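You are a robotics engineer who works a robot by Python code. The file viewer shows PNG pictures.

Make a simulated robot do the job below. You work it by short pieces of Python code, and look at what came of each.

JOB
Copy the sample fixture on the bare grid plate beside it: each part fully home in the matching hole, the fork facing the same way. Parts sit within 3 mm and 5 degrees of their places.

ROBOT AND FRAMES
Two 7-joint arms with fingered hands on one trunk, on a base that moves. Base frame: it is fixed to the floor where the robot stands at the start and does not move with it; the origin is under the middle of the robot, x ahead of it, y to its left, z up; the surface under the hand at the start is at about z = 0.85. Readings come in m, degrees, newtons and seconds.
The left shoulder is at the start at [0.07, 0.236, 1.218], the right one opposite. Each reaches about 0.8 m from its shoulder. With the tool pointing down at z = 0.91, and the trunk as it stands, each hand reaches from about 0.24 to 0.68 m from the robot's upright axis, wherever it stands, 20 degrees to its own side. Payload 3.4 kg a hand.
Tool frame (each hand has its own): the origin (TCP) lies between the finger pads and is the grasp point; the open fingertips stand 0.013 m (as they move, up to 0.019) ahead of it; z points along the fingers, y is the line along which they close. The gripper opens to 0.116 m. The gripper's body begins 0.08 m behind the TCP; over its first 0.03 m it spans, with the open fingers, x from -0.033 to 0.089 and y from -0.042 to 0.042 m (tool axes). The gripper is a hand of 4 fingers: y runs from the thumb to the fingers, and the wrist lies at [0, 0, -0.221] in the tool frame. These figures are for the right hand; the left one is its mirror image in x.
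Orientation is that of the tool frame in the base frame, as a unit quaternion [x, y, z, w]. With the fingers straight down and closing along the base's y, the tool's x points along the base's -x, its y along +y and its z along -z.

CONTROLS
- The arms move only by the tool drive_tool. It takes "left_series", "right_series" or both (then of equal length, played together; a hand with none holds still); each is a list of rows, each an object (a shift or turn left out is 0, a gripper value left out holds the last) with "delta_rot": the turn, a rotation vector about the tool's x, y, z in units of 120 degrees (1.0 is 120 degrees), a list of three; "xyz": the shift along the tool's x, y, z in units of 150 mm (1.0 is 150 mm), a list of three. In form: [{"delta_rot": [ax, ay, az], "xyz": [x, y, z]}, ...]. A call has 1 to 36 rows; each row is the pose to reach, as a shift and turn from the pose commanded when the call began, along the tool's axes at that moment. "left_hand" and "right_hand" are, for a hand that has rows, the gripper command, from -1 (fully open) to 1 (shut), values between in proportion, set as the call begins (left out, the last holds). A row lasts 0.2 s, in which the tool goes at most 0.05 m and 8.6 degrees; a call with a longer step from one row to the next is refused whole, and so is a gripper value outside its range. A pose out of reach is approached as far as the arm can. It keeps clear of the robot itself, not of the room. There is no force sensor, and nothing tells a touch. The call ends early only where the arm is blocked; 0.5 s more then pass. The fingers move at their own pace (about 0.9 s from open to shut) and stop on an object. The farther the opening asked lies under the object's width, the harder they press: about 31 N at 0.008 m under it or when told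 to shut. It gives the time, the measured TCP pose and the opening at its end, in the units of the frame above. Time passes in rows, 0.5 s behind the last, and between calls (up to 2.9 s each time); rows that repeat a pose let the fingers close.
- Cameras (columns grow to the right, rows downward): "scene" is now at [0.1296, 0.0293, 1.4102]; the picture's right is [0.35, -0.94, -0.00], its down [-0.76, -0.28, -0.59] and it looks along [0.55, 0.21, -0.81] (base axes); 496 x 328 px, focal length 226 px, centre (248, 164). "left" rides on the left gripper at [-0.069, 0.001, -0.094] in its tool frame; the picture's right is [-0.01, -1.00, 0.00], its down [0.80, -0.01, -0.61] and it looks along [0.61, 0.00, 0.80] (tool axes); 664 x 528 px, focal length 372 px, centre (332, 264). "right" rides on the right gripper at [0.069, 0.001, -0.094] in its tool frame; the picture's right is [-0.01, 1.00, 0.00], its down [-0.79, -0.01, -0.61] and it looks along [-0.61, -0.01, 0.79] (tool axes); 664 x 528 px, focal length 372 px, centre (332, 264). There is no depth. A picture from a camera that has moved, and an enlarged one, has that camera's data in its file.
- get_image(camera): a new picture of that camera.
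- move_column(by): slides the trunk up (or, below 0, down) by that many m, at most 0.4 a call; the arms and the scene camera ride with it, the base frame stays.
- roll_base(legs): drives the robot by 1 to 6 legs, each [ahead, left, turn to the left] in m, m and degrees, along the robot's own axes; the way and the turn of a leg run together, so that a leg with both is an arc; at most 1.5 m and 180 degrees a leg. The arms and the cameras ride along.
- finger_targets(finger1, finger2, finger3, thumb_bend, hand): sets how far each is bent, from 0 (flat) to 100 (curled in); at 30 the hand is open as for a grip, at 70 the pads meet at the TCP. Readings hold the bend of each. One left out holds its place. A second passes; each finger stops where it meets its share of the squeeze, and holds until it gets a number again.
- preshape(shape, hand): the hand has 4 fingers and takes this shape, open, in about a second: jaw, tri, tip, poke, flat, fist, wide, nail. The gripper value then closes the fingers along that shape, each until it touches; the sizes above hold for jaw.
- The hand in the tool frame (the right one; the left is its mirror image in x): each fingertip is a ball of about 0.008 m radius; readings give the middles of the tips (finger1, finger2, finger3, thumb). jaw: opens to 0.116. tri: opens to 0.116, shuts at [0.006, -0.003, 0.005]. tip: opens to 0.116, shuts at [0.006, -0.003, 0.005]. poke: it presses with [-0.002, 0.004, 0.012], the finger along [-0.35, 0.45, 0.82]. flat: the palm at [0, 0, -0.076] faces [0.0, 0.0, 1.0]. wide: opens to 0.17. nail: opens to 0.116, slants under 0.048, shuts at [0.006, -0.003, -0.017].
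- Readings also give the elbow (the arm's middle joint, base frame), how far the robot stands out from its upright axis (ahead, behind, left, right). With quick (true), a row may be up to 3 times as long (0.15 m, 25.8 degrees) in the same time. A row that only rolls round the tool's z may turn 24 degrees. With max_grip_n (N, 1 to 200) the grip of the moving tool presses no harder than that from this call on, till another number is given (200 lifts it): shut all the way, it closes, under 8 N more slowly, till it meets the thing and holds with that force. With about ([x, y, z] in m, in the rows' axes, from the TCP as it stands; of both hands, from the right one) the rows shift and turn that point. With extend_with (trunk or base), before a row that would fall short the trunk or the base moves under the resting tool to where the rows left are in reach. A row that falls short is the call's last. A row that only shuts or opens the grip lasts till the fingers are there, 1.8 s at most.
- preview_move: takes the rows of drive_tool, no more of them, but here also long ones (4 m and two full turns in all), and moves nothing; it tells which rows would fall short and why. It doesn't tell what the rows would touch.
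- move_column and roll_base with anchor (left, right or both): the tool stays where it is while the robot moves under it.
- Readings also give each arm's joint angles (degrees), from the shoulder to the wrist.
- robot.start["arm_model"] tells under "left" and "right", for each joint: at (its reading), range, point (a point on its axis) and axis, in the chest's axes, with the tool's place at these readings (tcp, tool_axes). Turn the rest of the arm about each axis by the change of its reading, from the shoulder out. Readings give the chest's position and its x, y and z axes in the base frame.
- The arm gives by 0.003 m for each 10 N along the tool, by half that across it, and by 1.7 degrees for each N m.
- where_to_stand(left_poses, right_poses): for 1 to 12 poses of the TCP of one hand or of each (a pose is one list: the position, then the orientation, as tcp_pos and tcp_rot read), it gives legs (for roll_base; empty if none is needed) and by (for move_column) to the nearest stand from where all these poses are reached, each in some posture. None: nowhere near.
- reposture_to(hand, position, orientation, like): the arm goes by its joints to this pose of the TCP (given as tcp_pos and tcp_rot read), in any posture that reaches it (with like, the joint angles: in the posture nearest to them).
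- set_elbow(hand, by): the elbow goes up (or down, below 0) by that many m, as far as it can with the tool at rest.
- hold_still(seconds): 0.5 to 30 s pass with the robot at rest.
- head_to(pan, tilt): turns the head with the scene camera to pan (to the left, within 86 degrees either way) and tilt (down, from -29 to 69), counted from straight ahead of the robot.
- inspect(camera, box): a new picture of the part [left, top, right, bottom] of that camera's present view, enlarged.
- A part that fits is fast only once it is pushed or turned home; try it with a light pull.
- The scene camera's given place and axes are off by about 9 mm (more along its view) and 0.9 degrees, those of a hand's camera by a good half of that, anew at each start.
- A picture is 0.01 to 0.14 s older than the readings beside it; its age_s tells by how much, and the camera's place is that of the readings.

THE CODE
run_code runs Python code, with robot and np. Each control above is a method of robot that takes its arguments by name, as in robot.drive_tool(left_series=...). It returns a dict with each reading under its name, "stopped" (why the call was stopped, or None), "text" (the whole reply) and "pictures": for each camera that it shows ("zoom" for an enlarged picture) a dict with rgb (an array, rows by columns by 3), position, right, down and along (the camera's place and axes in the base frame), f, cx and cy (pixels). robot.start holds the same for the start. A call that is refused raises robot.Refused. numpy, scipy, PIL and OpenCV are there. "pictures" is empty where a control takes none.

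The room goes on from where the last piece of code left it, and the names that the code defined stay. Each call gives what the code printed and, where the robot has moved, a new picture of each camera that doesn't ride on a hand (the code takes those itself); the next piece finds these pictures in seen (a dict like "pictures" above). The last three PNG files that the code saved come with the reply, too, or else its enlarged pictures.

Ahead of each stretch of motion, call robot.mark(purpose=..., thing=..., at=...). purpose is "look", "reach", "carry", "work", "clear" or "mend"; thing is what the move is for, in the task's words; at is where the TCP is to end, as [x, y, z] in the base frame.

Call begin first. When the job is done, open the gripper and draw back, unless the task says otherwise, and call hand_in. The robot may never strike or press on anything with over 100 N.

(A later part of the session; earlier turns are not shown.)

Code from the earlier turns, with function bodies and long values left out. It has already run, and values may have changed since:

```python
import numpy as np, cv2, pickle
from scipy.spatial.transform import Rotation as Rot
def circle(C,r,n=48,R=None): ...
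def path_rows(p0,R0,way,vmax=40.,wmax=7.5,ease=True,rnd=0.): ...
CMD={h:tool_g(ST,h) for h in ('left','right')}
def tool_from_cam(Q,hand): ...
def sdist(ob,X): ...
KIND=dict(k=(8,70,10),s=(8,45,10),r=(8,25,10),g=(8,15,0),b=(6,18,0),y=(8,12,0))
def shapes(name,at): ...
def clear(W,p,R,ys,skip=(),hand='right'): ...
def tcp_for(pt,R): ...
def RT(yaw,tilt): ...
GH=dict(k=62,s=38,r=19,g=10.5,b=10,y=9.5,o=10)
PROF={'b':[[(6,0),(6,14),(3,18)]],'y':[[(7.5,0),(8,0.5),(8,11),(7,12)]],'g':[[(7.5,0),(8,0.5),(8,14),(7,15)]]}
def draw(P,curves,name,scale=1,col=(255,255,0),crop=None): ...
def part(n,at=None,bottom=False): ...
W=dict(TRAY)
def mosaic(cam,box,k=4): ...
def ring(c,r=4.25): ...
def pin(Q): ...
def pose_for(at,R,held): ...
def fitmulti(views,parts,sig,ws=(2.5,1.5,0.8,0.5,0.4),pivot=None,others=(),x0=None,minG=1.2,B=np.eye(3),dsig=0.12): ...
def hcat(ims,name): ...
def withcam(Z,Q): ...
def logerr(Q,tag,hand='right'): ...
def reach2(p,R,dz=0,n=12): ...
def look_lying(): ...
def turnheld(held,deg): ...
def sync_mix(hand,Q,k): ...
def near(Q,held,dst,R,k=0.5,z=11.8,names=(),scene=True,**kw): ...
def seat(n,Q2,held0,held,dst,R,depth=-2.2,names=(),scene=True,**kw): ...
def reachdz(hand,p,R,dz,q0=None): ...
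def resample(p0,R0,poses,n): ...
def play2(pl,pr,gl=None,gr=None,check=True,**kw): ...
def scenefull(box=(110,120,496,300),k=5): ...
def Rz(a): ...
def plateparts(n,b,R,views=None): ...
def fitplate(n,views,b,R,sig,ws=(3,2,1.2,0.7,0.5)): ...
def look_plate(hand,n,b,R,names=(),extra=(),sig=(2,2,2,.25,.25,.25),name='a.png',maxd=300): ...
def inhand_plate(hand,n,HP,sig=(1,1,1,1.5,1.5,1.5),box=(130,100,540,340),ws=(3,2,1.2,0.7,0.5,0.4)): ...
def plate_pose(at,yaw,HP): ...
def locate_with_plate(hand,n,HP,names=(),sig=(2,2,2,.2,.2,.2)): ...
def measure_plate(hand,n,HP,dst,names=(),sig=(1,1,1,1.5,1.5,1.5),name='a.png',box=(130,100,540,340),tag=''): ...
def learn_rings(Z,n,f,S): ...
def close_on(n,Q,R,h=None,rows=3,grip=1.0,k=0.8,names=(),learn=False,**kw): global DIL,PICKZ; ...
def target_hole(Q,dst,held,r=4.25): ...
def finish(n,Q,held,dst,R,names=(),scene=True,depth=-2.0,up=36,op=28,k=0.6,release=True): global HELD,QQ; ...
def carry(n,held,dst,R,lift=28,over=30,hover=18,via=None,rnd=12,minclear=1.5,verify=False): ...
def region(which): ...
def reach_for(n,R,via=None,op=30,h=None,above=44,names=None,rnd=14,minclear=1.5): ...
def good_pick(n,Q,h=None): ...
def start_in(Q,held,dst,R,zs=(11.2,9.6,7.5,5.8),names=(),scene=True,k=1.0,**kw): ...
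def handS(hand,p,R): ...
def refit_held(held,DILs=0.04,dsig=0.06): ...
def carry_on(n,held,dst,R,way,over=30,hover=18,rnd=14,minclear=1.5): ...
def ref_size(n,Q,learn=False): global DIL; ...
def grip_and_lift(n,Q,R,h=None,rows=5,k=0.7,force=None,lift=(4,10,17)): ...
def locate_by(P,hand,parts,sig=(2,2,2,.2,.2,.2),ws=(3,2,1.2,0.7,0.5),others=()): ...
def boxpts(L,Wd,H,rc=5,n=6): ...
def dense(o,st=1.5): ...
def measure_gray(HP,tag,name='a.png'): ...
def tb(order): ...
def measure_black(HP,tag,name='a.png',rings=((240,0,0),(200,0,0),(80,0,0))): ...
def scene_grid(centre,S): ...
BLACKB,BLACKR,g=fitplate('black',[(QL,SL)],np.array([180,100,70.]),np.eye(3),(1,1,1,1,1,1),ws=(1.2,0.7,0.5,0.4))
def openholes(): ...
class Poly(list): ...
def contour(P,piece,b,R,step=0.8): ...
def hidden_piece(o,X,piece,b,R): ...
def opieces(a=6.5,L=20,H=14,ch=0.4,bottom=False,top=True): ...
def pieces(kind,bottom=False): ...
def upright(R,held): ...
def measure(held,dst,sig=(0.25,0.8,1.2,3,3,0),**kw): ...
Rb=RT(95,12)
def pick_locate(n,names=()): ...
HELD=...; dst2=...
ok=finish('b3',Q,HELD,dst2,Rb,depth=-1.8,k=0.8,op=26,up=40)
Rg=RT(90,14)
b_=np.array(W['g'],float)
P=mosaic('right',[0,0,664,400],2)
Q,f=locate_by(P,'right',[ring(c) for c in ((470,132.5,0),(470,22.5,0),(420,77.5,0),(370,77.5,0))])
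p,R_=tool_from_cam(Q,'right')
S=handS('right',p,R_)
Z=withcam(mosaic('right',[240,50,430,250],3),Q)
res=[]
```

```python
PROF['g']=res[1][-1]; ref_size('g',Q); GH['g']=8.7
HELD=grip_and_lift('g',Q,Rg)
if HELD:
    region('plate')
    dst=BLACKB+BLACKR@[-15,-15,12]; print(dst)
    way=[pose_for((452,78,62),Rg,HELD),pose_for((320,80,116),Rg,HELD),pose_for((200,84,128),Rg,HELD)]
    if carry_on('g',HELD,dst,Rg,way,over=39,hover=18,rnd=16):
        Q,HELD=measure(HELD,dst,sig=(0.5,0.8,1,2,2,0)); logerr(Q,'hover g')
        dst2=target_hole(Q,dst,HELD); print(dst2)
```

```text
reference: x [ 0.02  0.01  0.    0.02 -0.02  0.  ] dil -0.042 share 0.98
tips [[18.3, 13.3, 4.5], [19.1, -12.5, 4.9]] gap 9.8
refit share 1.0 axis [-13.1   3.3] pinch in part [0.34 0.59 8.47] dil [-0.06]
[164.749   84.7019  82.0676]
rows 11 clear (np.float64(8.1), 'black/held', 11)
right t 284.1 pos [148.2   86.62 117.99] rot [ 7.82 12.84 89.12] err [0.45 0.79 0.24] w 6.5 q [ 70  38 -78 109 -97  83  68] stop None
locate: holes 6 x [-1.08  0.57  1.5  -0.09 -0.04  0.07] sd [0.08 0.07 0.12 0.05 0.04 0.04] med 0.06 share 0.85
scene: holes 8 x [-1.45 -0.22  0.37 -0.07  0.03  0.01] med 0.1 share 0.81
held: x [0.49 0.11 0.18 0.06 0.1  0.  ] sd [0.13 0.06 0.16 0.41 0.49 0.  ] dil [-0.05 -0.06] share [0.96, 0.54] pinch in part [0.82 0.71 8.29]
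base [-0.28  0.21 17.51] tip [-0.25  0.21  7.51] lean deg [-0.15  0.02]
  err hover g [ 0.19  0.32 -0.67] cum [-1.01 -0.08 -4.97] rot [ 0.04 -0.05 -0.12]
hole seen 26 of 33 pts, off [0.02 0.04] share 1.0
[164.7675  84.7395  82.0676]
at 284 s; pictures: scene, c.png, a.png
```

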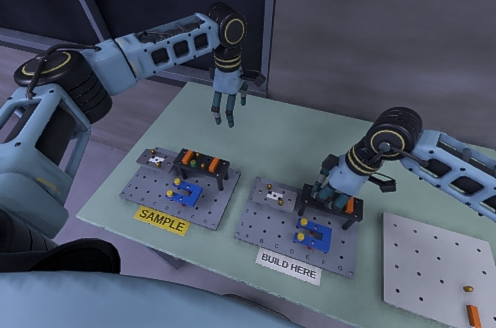

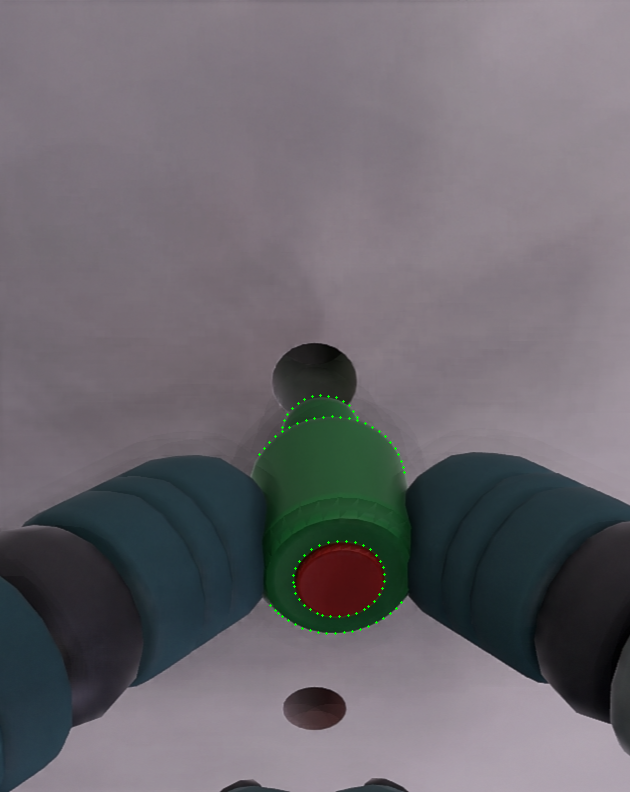

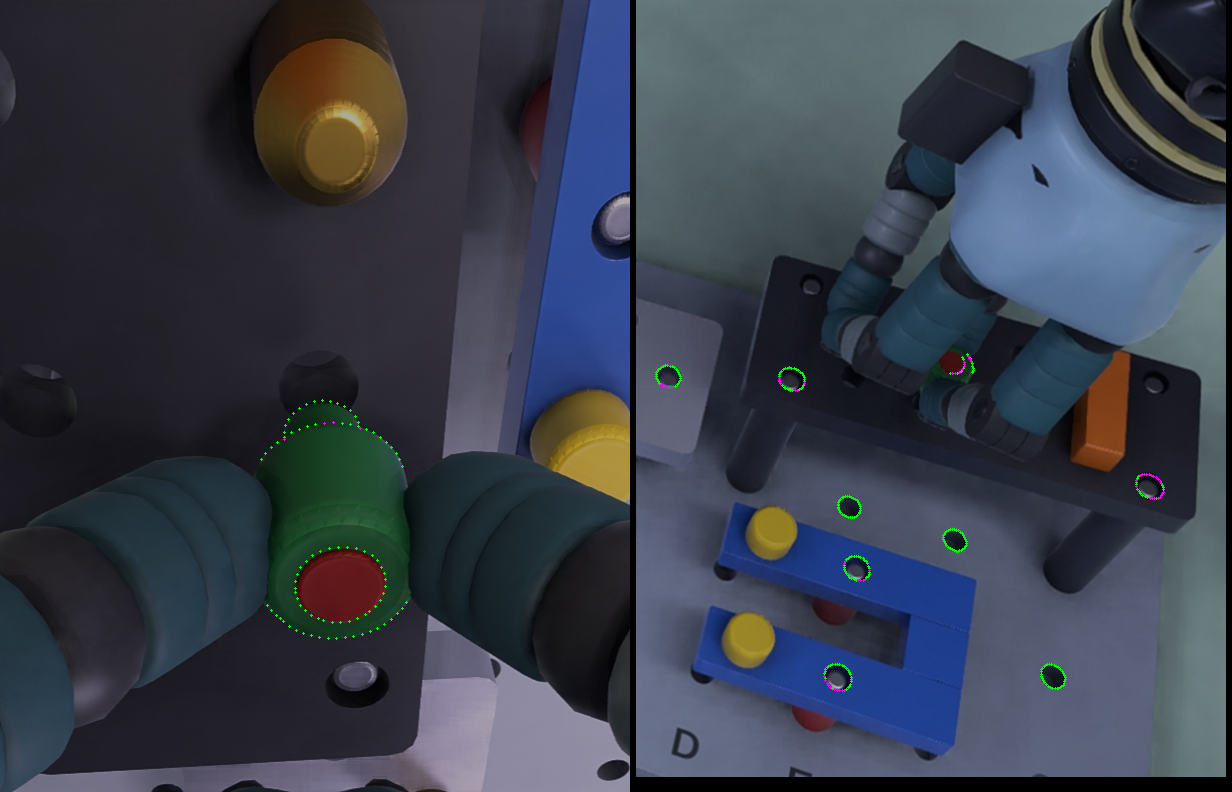

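```python
ok=finish('g',Q,HELD,dst2,Rg,depth=-1.5,k=0.7,op=28,up=42); print(ok)
```

```text
locate: holes 5 x [-0.32  0.74  0.27 -0.1  -0.11  0.13] sd [0.1  0.08 0.18 0.09 0.14 0.08] med 0.07 share 0.86
scene: holes 8 x [-1.49 -0.25  0.36 -0.07  0.03  0.03] med 0.1 share 0.79
held: x [ 0.06 -0.02 -0.04 -0.16  0.13  0.  ] sd [0.11 0.06 0.14 0.41 0.5  0.  ] dil [-0.04 -0.06] share [0.94, 0.5] pinch in part [0.88 0.69 8.33]
base [ 0.2  -0.46 12.19] tip [ 0.23 -0.43  2.19] lean deg [-0.19 -0.15]
  err near [ 0.23 -0.5   0.44] cum [-0.84 -0.67 -4.33] rot [-0.01 -0.06 -0.12]
locate: holes 5 x [-0.68  0.4   2.08 -0.06 -0.2   0.21] sd [0.09 0.09 0.19 0.1  0.14 0.09] med 0.08 share 0.8
scene: holes 8 x [-1.48 -0.29  0.44 -0.08  0.03  0.02] med 0.1 share 0.82
held: x [ 0.04 -0.02 -0.07 -0.18  0.77  0.  ] sd [0.11 0.06 0.15 0.49 0.62 0.  ] dil [-0.04 -0.05] share [0.91, 0.6] pinch in part [0.92 0.67 8.39]
base [ 0.29 -0.3   5.45] tip [ 0.38 -0.28 -4.55] lean deg [-0.52 -0.09]
  err in [ 0.26 -0.33 -0.28] cum [-0.62 -0.93 -4.68] rot [-0.09  0.25 -0.09]
IN True
locate: holes 4 x [-0.5   0.31 -0.08 -0.   -0.14  0.11] sd [0.1  0.07 0.17 0.09 0.16 0.1 ] med 0.05 share 0.86
scene: holes 8 x [-1.56  0.17  0.08 -0.07  0.    0.01] med 0.11 share 0.74
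held: x [ 0.15  0.12  0.19 -0.06 -0.06  0.  ] sd [0.1  0.06 0.13 0.5  0.65 0.  ] dil [-0.04 -0.06] share [0.87, 0.86] pinch in part [1.07 0.79 8.19]
base [-0.17  0.13  0.87] tip [-0.06  0.18 -9.13] lean deg [-0.62 -0.27]
  err seat [ 0.08 -0.01  2.25] cum [-0.79 -0.61 -2.15] rot [ 0.04  0.09 -0.13]
SEATED True
right t 288.6 pos [146.74  84.69 141.39] rot [ 8.01 13.35 89.11] err [-1.45 -1.49  1.21] w 29.0 q [ 72  38 -76 110 -95  86  69] stop None
locate: holes 7 x [-0.06  0.19  1.29 -0.07 -0.04  0.06] sd [0.08 0.09 0.12 0.05 0.04 0.03] med 0.06 share 0.85
scene: holes 10 x [-1.44  0.02  0.05 -0.1  -0.01  0.06] med 0.11 share 0.79
placed g x [-0.17 -0.17  0.19  0.38 -0.09  0.  ] sd [0.11 0.07 0.21 0.41 0.5  0.  ] share [0.99, 0.69]
  err up [-0.51 -0.75  0.4 ] cum [-1.38 -1.35 -4.  ] rot [-0.09  0.22 -0.12]
True
at 289 s; pictures: scene, a.png, b.png
```

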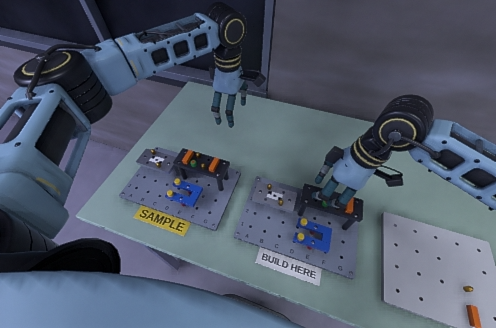

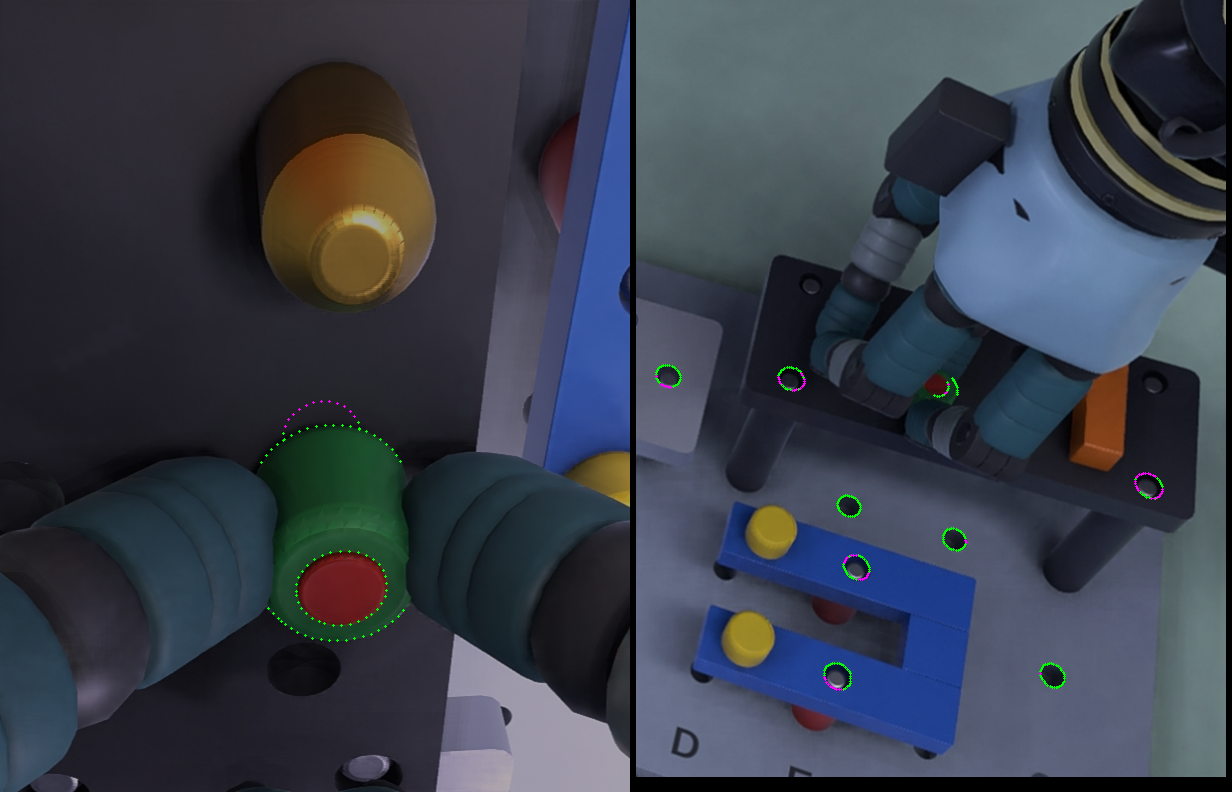

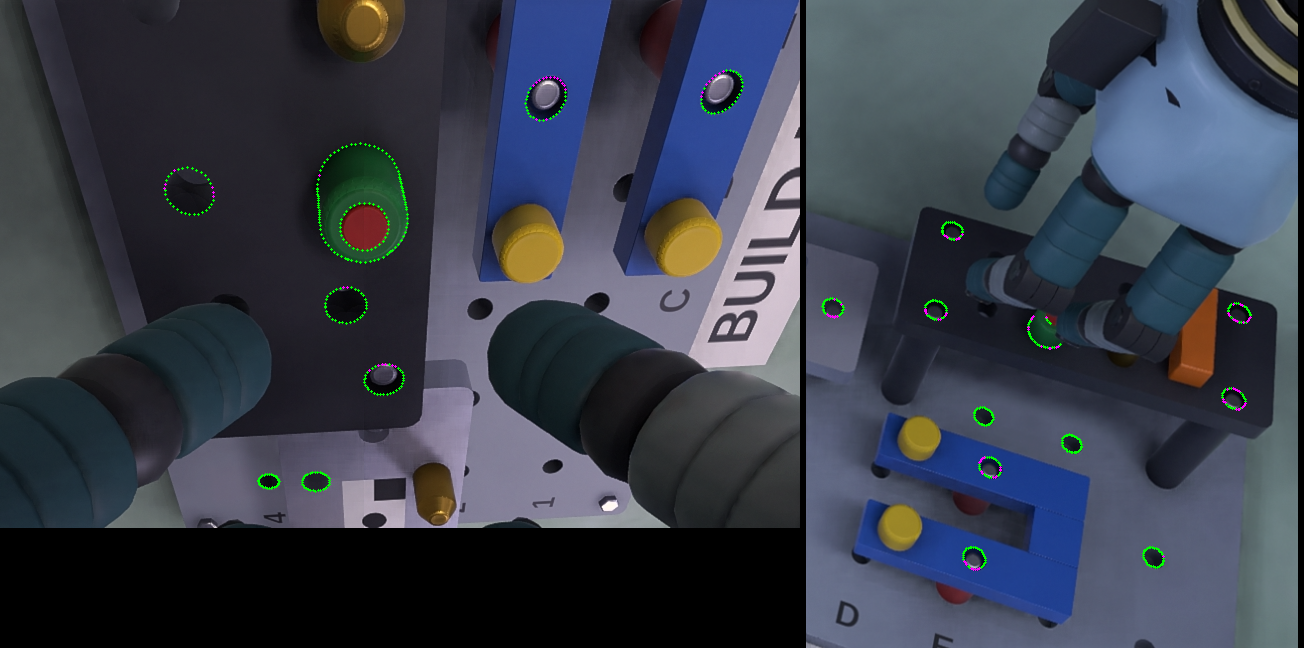

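```python
Rb4=RT(25,10)
Q=reach_for('b4',Rb4,via=[(tcp_for((290,66,138),RT(68,12)),RT(68,12)),(tcp_for((480,28,92),RT(30,10)),RT(30,10))],names=[],above=46,op=28,rnd=25)
if Q is not None:
    Q=pick_locate('b4')
    if good_pick('b4',Q):
        hcat([ref_size('b4',Q)],'b.png')
        HELD=grip_and_lift('b4',Q,Rb4)
```

```text
rows 14 clear (np.float64(8.0), 'b4', 14)
right t 291.7 pos [512.89  37.6   18.09] rot [ 9.91  2.28 25.19] err [ 0.43 -1.07  0.87] w 28.3 q [  50   94  -80  112 -100   51   86] stop None
locate: holes 0 x [ 0.16  0.03 -0.5  -0.01 -0.03 -0.  ] sd [0.31 0.58 0.94 0.19 0.19 0.2 ] med 0.05 share 0.92
pinch off [0.55 0.04 9.32] rot err [0.07 0.06 0.27]
  err pick b4 [0.55 0.04 0.32] cum [-0.25 -0.26 -3.68] rot [0.07 0.06 0.27]
locate_by: x [ 0.06  0.1  -0.95  0.1   0.    0.  ] sd [0.17 0.16 0.37 0.1  0.11 0.05] share 0.91 n 195
parts 11 pinch off [ 0.65 -0.19  9.68]
reference: x [-0.   -0.01  0.   -0.01 -0.01  0.  ] dil -0.003 share 0.94
tips [[19.1, 11.9, 4.2], [18.6, -8.8, 4.3]] gap 4.7
refit share 0.83 axis [-8.1  2.4] pinch in part [1.43 0.83 8.73] dil [-0.]
at 295 s; pictures: scene, a.png, b.png, c.png
```

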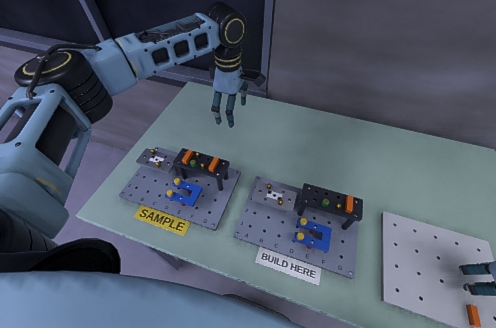

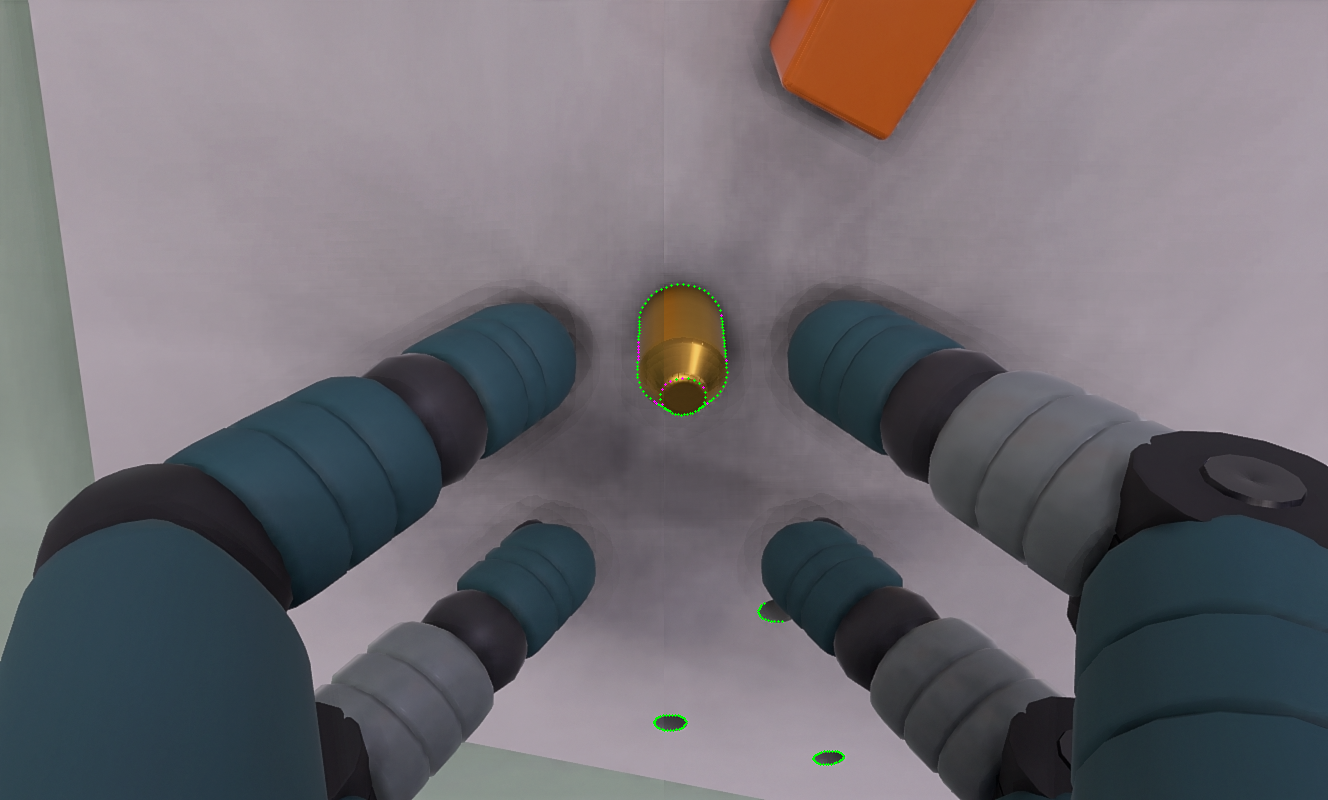

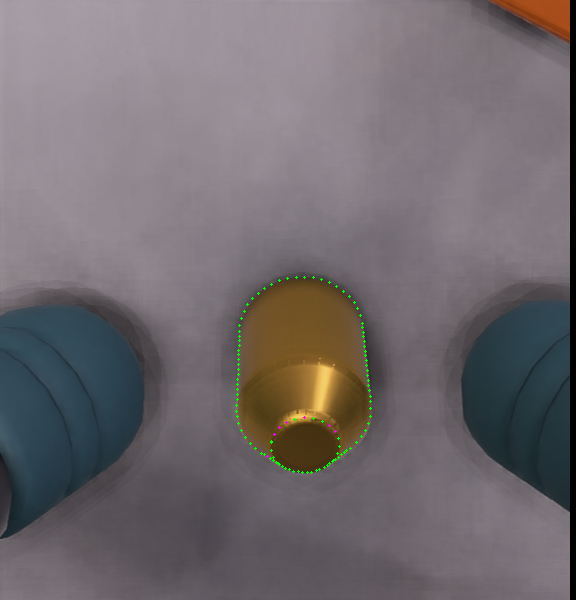

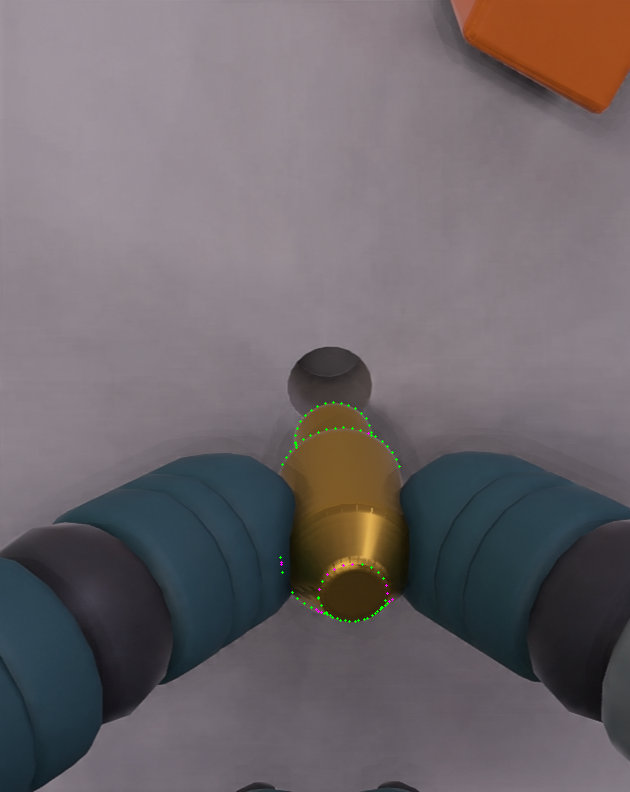

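```python
region('plate')
Rp4=RT(18,10)
dst=BLACKB+BLACKR@[-15,15,12]; print(dst)
way=[pose_for((502,30,62),Rb4,HELD),pose_for((340,85,116),RT(21,10),HELD),pose_for((200,116,126),Rp4,HELD)]
if carry_on('b4',HELD,dst,Rp4,way,over=37,hover=18,rnd=16):
    Q,HELD=measure(HELD,dst,sig=(0.5,0.8,1,2,2,0)); logerr(Q,'hover b4')
    dst2=target_hole(Q,dst,HELD); print(dst2)
    print(clear(W,*pose_for(dst2,Rp4,HELD),[(21,21),(11,5)],skip=('black',)))
```

```text
[164.6376 114.7017  82.08  ]
rows 13 clear (np.float64(8.1), 'black/held', 13)
right t 298.9 pos [161.52 132.93 116.09] rot [ 7.67  3.32 18.06] err [ 0.64  0.26 -0.34] w 4.2 q [  70   33  -78  105 -111   88  140] stop None
locate: holes 7 x [ 0.34  0.37  0.38  0.17 -0.13  0.05] sd [0.06 0.1  0.11 0.13 0.06 0.03] med 0.04 share 0.91
scene: holes 11 x [-1.6  -0.42  0.62 -0.13 -0.05  0.06] med 0.11 share 0.77
held: x [-0.14 -0.23  0.34  0.97 -0.18  0.  ] sd [0.14 0.05 0.22 0.3  0.37 0.  ] dil [ 0.   -0.08] share [0.84, 0.75] pinch in part [1.16 0.85 8.42]
base [ 1.43  1.44 17.84] tip [1.29 1.4  7.84] lean deg [0.78 0.22]
  err hover b4 [ 1.28  1.54 -0.5 ] cum [ 0.08  1.14 -4.8 ] rot [-0.09 -0.2   0.31]
hole seen 26 of 33 pts, off [ 0.06 -0.05] share 0.96
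[164.6974 114.6523  82.08  ]
(np.float64(10.426504619675935), 'o2')
at 299 s; pictures: scene, a.png
```

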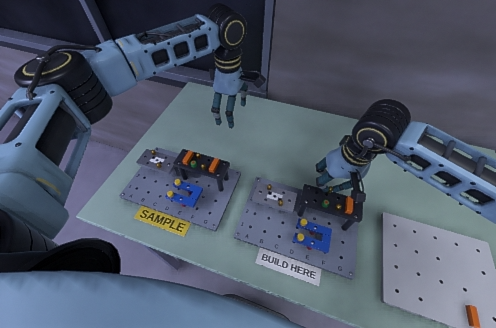

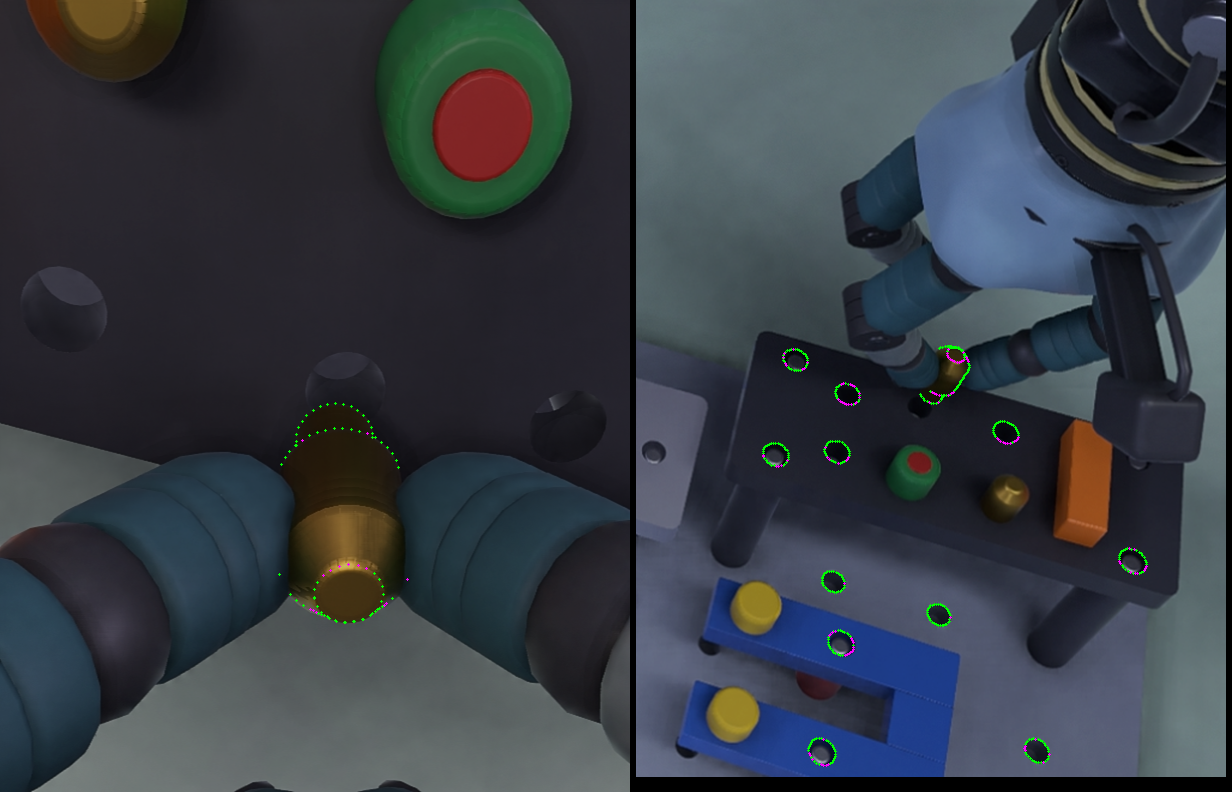

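```python
ok=finish('b4',Q,HELD,dst2,Rp4,depth=-1.5,k=0.85,op=26,up=42); print(ok)
```

```text
locate: holes 7 x [ 0.29 -0.36  0.62  0.17 -0.01  0.06] sd [0.06 0.09 0.1  0.13 0.05 0.03] med 0.04 share 0.94
scene: holes 10 x [-1.55 -0.42  0.65 -0.12 -0.04  0.05] med 0.12 share 0.75
held: x [ 0.05 -0.01 -0.05 -0.07  0.05  0.  ] sd [0.13 0.05 0.2  0.31 0.39 0.  ] dil [ 0.   -0.09] share [0.83, 0.71] pinch in part [1.18 0.81 8.47]
base [-0.59  0.44 11.89] tip [-0.6   0.42  1.89] lean deg [0.06 0.11]
  err near [-0.58  0.41  0.14] cum [-0.69  1.32 -4.58] rot [-0.09  0.15 -0.13]
locate: holes 6 x [-0.36  0.56 -0.09  0.21 -0.16  0.12] sd [0.06 0.08 0.1  0.13 0.05 0.04] med 0.04 share 0.93
scene: holes 9 x [-1.51 -0.36  0.37 -0.11 -0.04  0.04] med 0.12 share 0.77
held: x [ 0.14  0.02 -0.18 -0.   -0.35  0.  ] sd [0.13 0.06 0.22 0.44 0.6  0.  ] dil [-0.   -0.09] share [0.72, 0.56] pinch in part [1.26 0.7  8.65]
base [ 0.17 -0.35  5.79] tip [ 0.14 -0.31 -4.21] lean deg [ 0.17 -0.2 ]
  err in [ 0.26 -0.5   0.17] cum [-0.34  0.76 -4.44] rot [-0.14  0.06 -0.09]
IN True
locate: holes 5 x [-0.31  0.13  1.75  0.15 -0.03  0.06] sd [0.06 0.07 0.1  0.14 0.06 0.04] med 0.04 share 0.94
scene: holes 9 x [-1.55 -0.31  0.45 -0.11 -0.03  0.06] med 0.11 share 0.78
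held: x [ 0.12  0.3   0.23 -0.4  -0.02  0.  ] sd [0.14 0.09 0.24 0.64 0.76 0.  ] dil [-0.   -0.08] share [0.71, 0.51] pinch in part [1.58 0.71 8.41]
base [0.22 0.03 0.01] tip [ 0.26  0.1  -9.99] lean deg [-0.26 -0.43]
  err seat [ 0.72 -0.48  1.47] cum [ 0.12  0.78 -3.14] rot [-0.05 -0.   -0.09]
SEATED True
right t 303.4 pos [159.62 130.38 138.69] rot [ 7.82  2.61 17.7 ] err [-0.79 -2.53  0.06] w 26.9 q [  74   33  -78  106 -108   90  142] stop None
locate: holes 7 x [ 0.07 -0.75  0.71  0.2  -0.09  0.22] sd [0.08 0.15 0.11 0.13 0.06 0.03] med 0.04 share 0.9
scene: holes 11 x [-1.56 -0.31  0.42 -0.12 -0.04  0.08] med 0.12 share 0.74
placed b4 x [-0.01 -0.16  0.02 -0.18 -0.06  0.  ] sd [0.07 0.11 0.21 0.54 0.38 0.  ] share [0.83, 0.73]
  err up [ 0.59 -0.8   0.02] cum [-0.01  0.45 -4.59] rot [-0.1   0.07 -0.12]
True
at 303 s; pictures: scene, a.png, b.png
```

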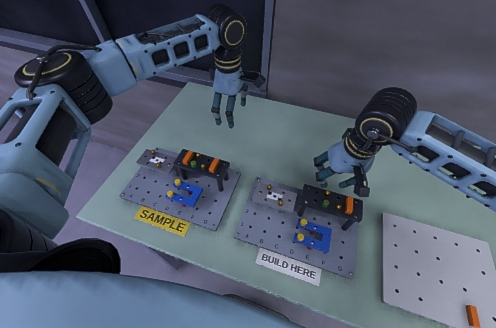

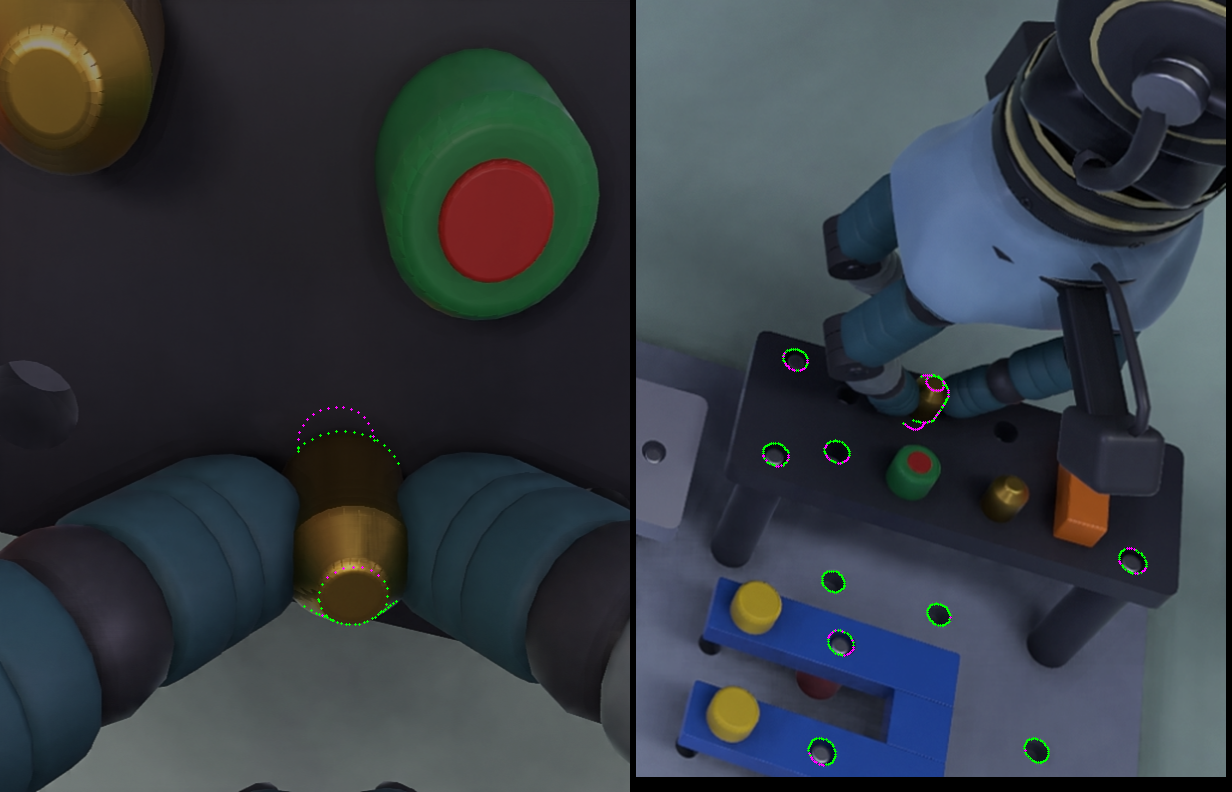

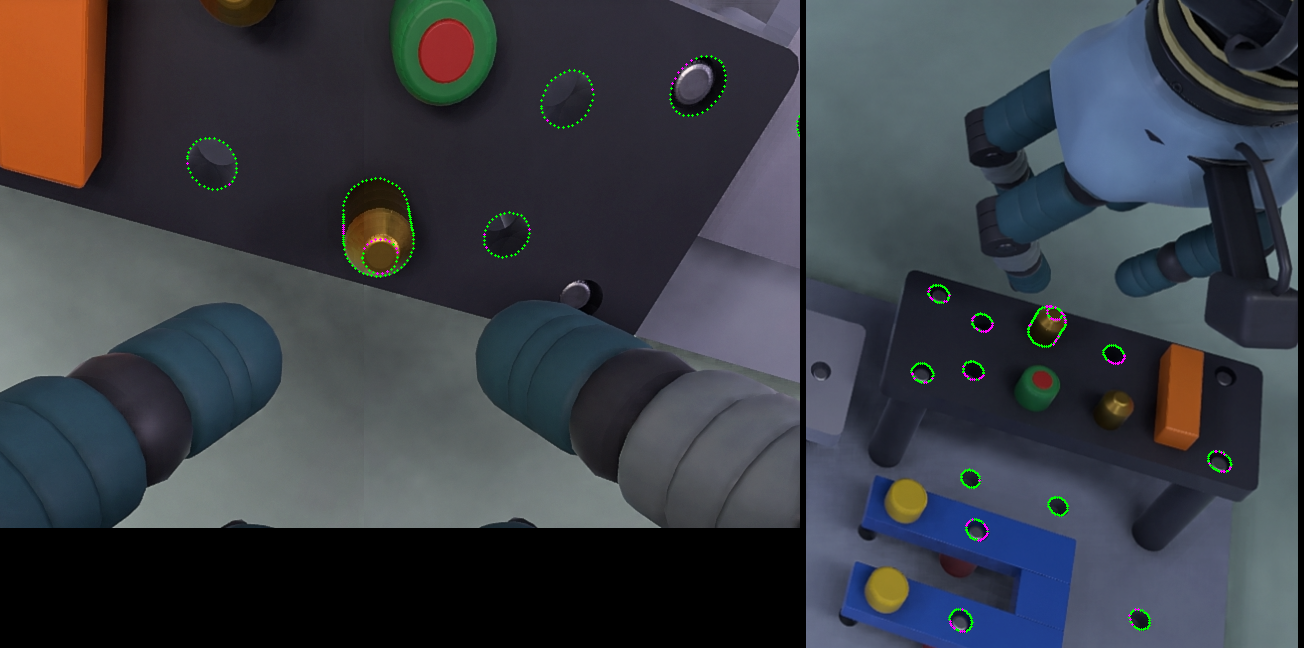

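```python
Ro=RT(90,18)
Q=reach_for('o1',Ro,via=[(tcp_for((290,72,138),RT(42,12)),RT(42,12)),(tcp_for((482,-16,92),RT(85,17)),RT(85,17))],names=[],above=44,op=54,rnd=25,h=11)
if Q is not None:
    Q=pick_locate('o1')
    if good_pick('o1',Q,11):
        p,R_=tool_from_cam(Q,'right'); S=handS('right',p,R_); Z=withcam(mosaic('right',[230,50,440,250],3),Q)
        f=fitmulti([(Z,S)],[part('o1')],(0.3,0.3,0.1,0.2,0.2,0.3),ws=(0.8,0.5,0.4),dsig=0.2,minG=0.6); DIL=float(f['dil'][0]); print(f['x'].round(2),DIL,f['share'])
        HELD=grip_and_lift('o1',Q,Ro,k=0.85)
        if HELD: print(np.degrees(Rot.from_matrix(Ro@HELD[2]).as_rotvec()).round(2))
```

```text
rows 15 clear (np.float64(7.0), 'o1', 14)
right t 307.4 pos [505.11 -33.42  22.49] rot [14.01 14.12 89.01] err [ 1.64 -0.92  0.86] w 53.7 q [ 54 101 -89 111 -75  54   0] stop None
locate: holes 0 x [ 0.01  1.09 -0.78  0.09  0.01  0.12] sd [0.24 0.06 0.27 0.16 0.18 0.15] med 0.03 share 0.95
pinch off [ 1.62 -0.3  12.02] rot err [-0.09 -0.05 -0.24]
  err pick o1 [ 1.62 -0.3   1.02] cum [ 0.82 -0.6  -2.98] rot [-0.09 -0.05 -0.24]
locate_by: x [ 0.16  1.03 -0.47  0.11 -0.06  0.02] sd [0.12 0.2  0.19 0.09 0.07 0.07] share 0.97 n 375
parts 7 pinch off [ 1.4  -0.3  11.78]
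[-0.04 -0.   -0.01  0.02  0.05  0.12] 0.04746195938591404 0.979381443298969
tips [[18.7, 29.9, 5.5], [19.2, -28.2, 4.6]] gap 42.1
gap 35.4
refit share 0.95 axis [-16.9   0.3] pinch in part [-1.13  0.39  9.14] dil [0.06]
[0.3  0.8  0.23]
at 311 s; pictures: scene, a.png, c.png
```

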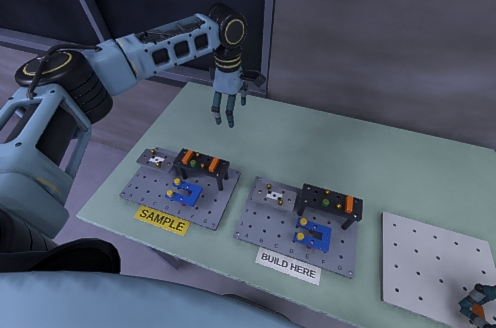

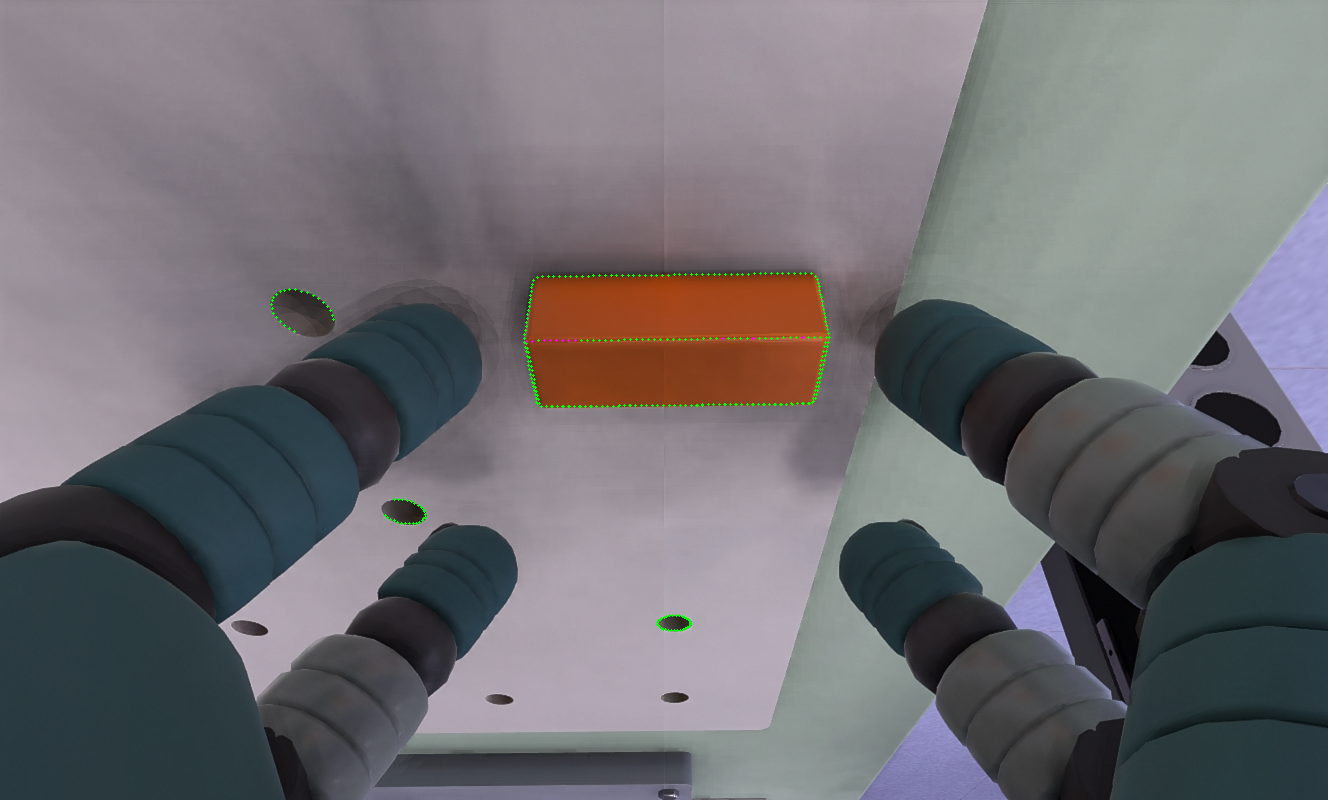

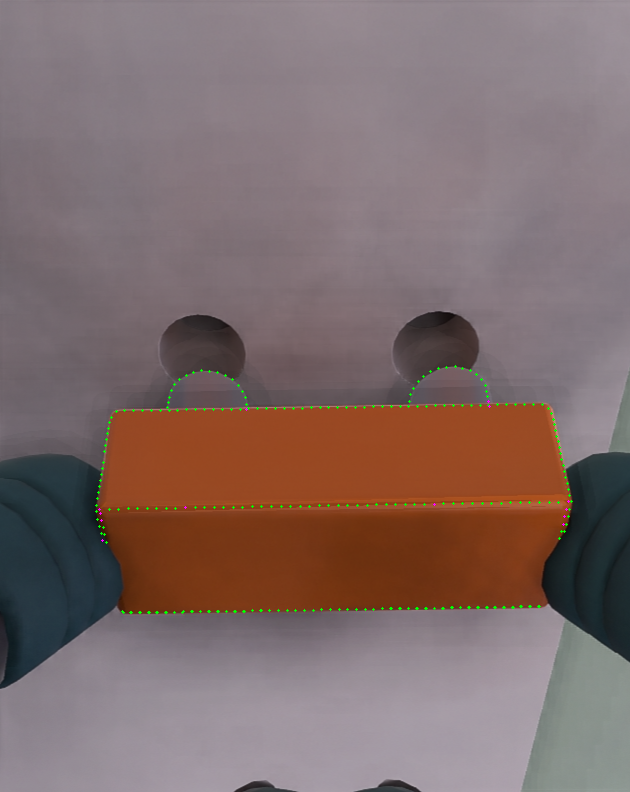

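```python
region('plate')
dst=BLACKB+BLACKR@[-40,0,12]; print(dst)
way=[pose_for((500,-22,62),Ro,HELD),pose_for((340,45,120),Ro,HELD),pose_for((170,96,130),Ro,HELD)]
poses=path_rows(*CMD['right'],way+[pose_for(dst+[0,0,42],Ro,HELD),pose_for(dst+[0,0,22],Ro,HELD)],rnd=14)
X0=np.array([[x,y,z] for x in(-6.5,0,6.5) for y in np.linspace(-20,20,9) for z in(0,14)]+[[x,y,-10] for x in(-4,0,4) for y in(-16,-12,-8,8,12,16)]); best=(1e9,); Pp=[CMD['right']]+poses
for i in range(1,len(Pp)):
    for t in np.linspace(0.1,1,10):
        X=(X0@HELD[2].T+HELD[1])@Pp[i][1].T+Pp[i-1][0]*(1-t)+Pp[i][0]*t
        for n,at in W.items():
            if n!='o1':
                for ob in shapes(n,at): best=min(best,(round(sdist(ob,X).min(),1),n,i))
print(best)
if best[0]>7 and carry_on('o1',HELD,dst,Ro,way,over=42,hover=19,rnd=14):
    Q,HELD=measure(HELD,dst,sig=(0.5,0.8,1,2,2,0)); logerr(Q,'hover o1')
    print(clear(W,*pose_for(dst,Ro,HELD),[(35,35),(25,5)],skip=('black',)))
```

```text
[139.6935  99.609   82.0824]
(np.float64(12.1), 'black', 13)
rows 14 clear (np.float64(9.1), 'black/held', 14)
right t 315.0 pos [120.72  98.91 120.59] rot [13.3  13.44 89.48] err [-1.18 -1.14 -0.03] w 24.1 q [ 72  36 -80 108 -99  77  69] stop None
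locate: holes 6 x [ 0.77  0.01  0.37 -0.02  0.02  0.09] sd [0.11 0.06 0.17 0.04 0.04 0.04] med 0.04 share 0.94
scene: holes 10 x [-1.39 -0.48  0.56 -0.05  0.02  0.03] med 0.09 share 0.89
held: x [-0.27  0.24  0.38 -0.69  0.33 -0.17] sd [0.09 0.05 0.1  0.3  0.3  0.3 ] dil [0.06 0.01] share [0.92, 0.6] pinch in part [-1.4   0.62  8.75]
base [-0.16 -1.19 18.83] tip [-0.09 -1.02  8.83] lean deg [-0.4  -0.96]
  block rot [ 0.94 -0.42  0.04] peg tips off [[-0.08, -1.02, 8.64], [-0.1, -1.02, 9.03]]
  err hover o1 [-0.51 -1.1  -0.55] cum [-1.71 -1.5  -4.85] rot [ 0.25 -0.09  0.21]
(np.float64(10.226410921227838), 'k4')
at 315 s; pictures: scene, a.png
```

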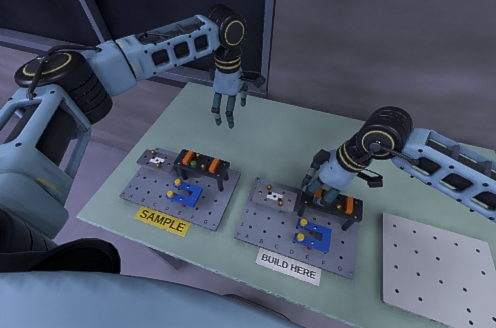

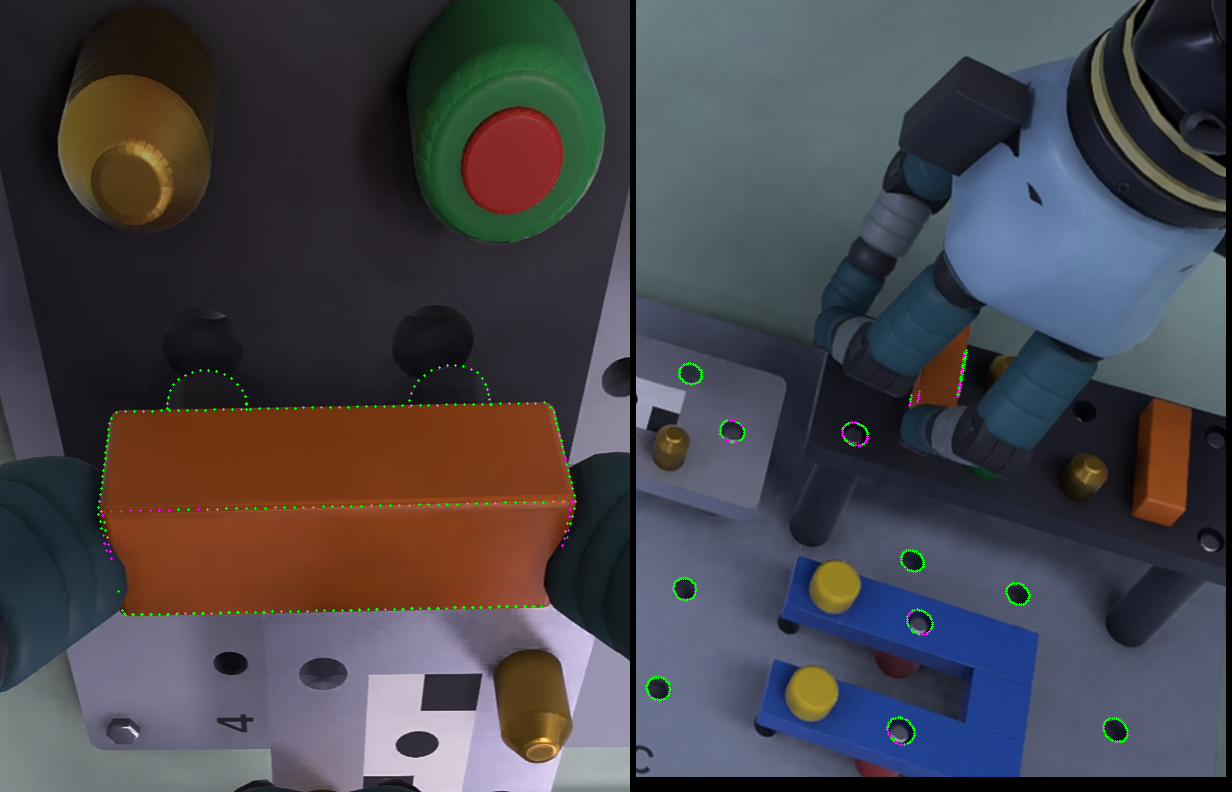

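```python
ok=finish('o1',Q,HELD,dst,Ro,depth=-2.2,k=0.75,op=54,up=48); print(ok)
```

```text
locate: holes 5 x [-1.01  0.31  0.4  -0.05 -0.01 -0.01] sd [0.12 0.06 0.17 0.04 0.04 0.04] med 0.05 share 0.94
scene: holes 10 x [-1.47 -0.36  0.42 -0.05 -0.    0.01] med 0.09 share 0.88
held: x [-0.05 -0.    0.1  -0.21 -0.02 -0.19] sd [0.08 0.05 0.09 0.28 0.29 0.28] dil [0.07 0.01] share [0.92, 0.66] pinch in part [-1.45  0.62  8.65]
base [ 1.07  0.55 12.57] tip [1.08 0.62 2.57] lean deg [-0.07 -0.45]
  block rot [ 0.43 -0.09 -0.12] peg tips off [[1.06, 0.62, 2.48], [1.11, 0.62, 2.66]]
  err near [1.01 0.48 0.67] cum [-0.57 -0.75 -4.04] rot [ 0.22 -0.11  0.07]
locate: holes 5 x [ 0.13  0.8   0.67 -0.03  0.02  0.09] sd [0.12 0.07 0.17 0.04 0.04 0.04] med 0.05 share 0.95
scene: holes 10 x [-1.5  -0.53  0.54 -0.04 -0.    0.02] med 0.09 share 0.88
held: x [-0.05 -0.05  0.04  0.01  0.94  0.05] sd [0.08 0.05 0.09 0.38 0.36 0.35] dil [0.07 0.02] share [0.84, 0.67] pinch in part [-1.51  0.57  8.63]
base [-0.57 -0.32  5.91] tip [-0.36 -0.33 -4.09] lean deg [-1.24  0.07]
  block rot [-0.1  -1.26 -0.06] peg tips off [[-0.37, -0.33, -4.07], [-0.35, -0.33, -4.11]]
  err in [-0.81 -0.35  0.06] cum [-1.54 -1.17 -4.09] rot [-0.09 -0.32 -0.11]
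IN True
locate: holes 4 x [-0.34  0.02  0.41  0.03  0.04  0.07] sd [0.36 0.53 0.39 0.16 0.18 0.14] med 0.03 share 1.0
scene: holes 10 x [-1.35  0.15  0.38 -0.05  0.01  0.03] med 0.09 share 0.88
held: x [ 0.2   0.2   0.13  0.08 -1.37  0.26] sd [0.08 0.05 0.1  0.46 0.35 0.41] dil [0.05 0.01] share [0.84, 0.73] pinch in part [-1.3   0.78  8.48]
base [-0.33  0.58  0.1 ] tip [-0.39  0.62 -9.89] lean deg [ 0.36 -0.23]
  block rot [0.21 0.34 0.23] peg tips off [[-0.35, 0.62, -9.94], [-0.44, 0.62, -9.85]]
  err seat [-0.62  0.5   2.14] cum [-1.34 -0.33 -2.01] rot [ 0.3  -0.09 -0.08]
SEATED True
right t 319.7 pos [121.84  99.78 145.99] rot [13.06 14.75 89.35] err [-0.28 -0.75 -1.04] w 53.7 q [ 73  36 -78 107 -95  80  69] stop None
locate: holes 7 x [ 0.28  0.56  0.06 -0.13 -0.07  0.18] sd [0.19 0.18 0.18 0.06 0.06 0.06] med 0.08 share 0.94
scene: holes 10 x [-1.42 -0.4   0.49 -0.05  0.01  0.03] med 0.08 share 0.86
placed o1 x [-0.23 -0.31  0.14  1.2   0.13  0.  ] sd [0.06 0.06 0.1  0.23 0.27 0.  ] share [0.87, 0.74]
  err up [-0.44 -0.19 -0.08] cum [-1.16 -1.01 -4.23] rot [ 0.09  0.06 -0.24]
True
at 320 s; pictures: scene, a.png, b.png
```

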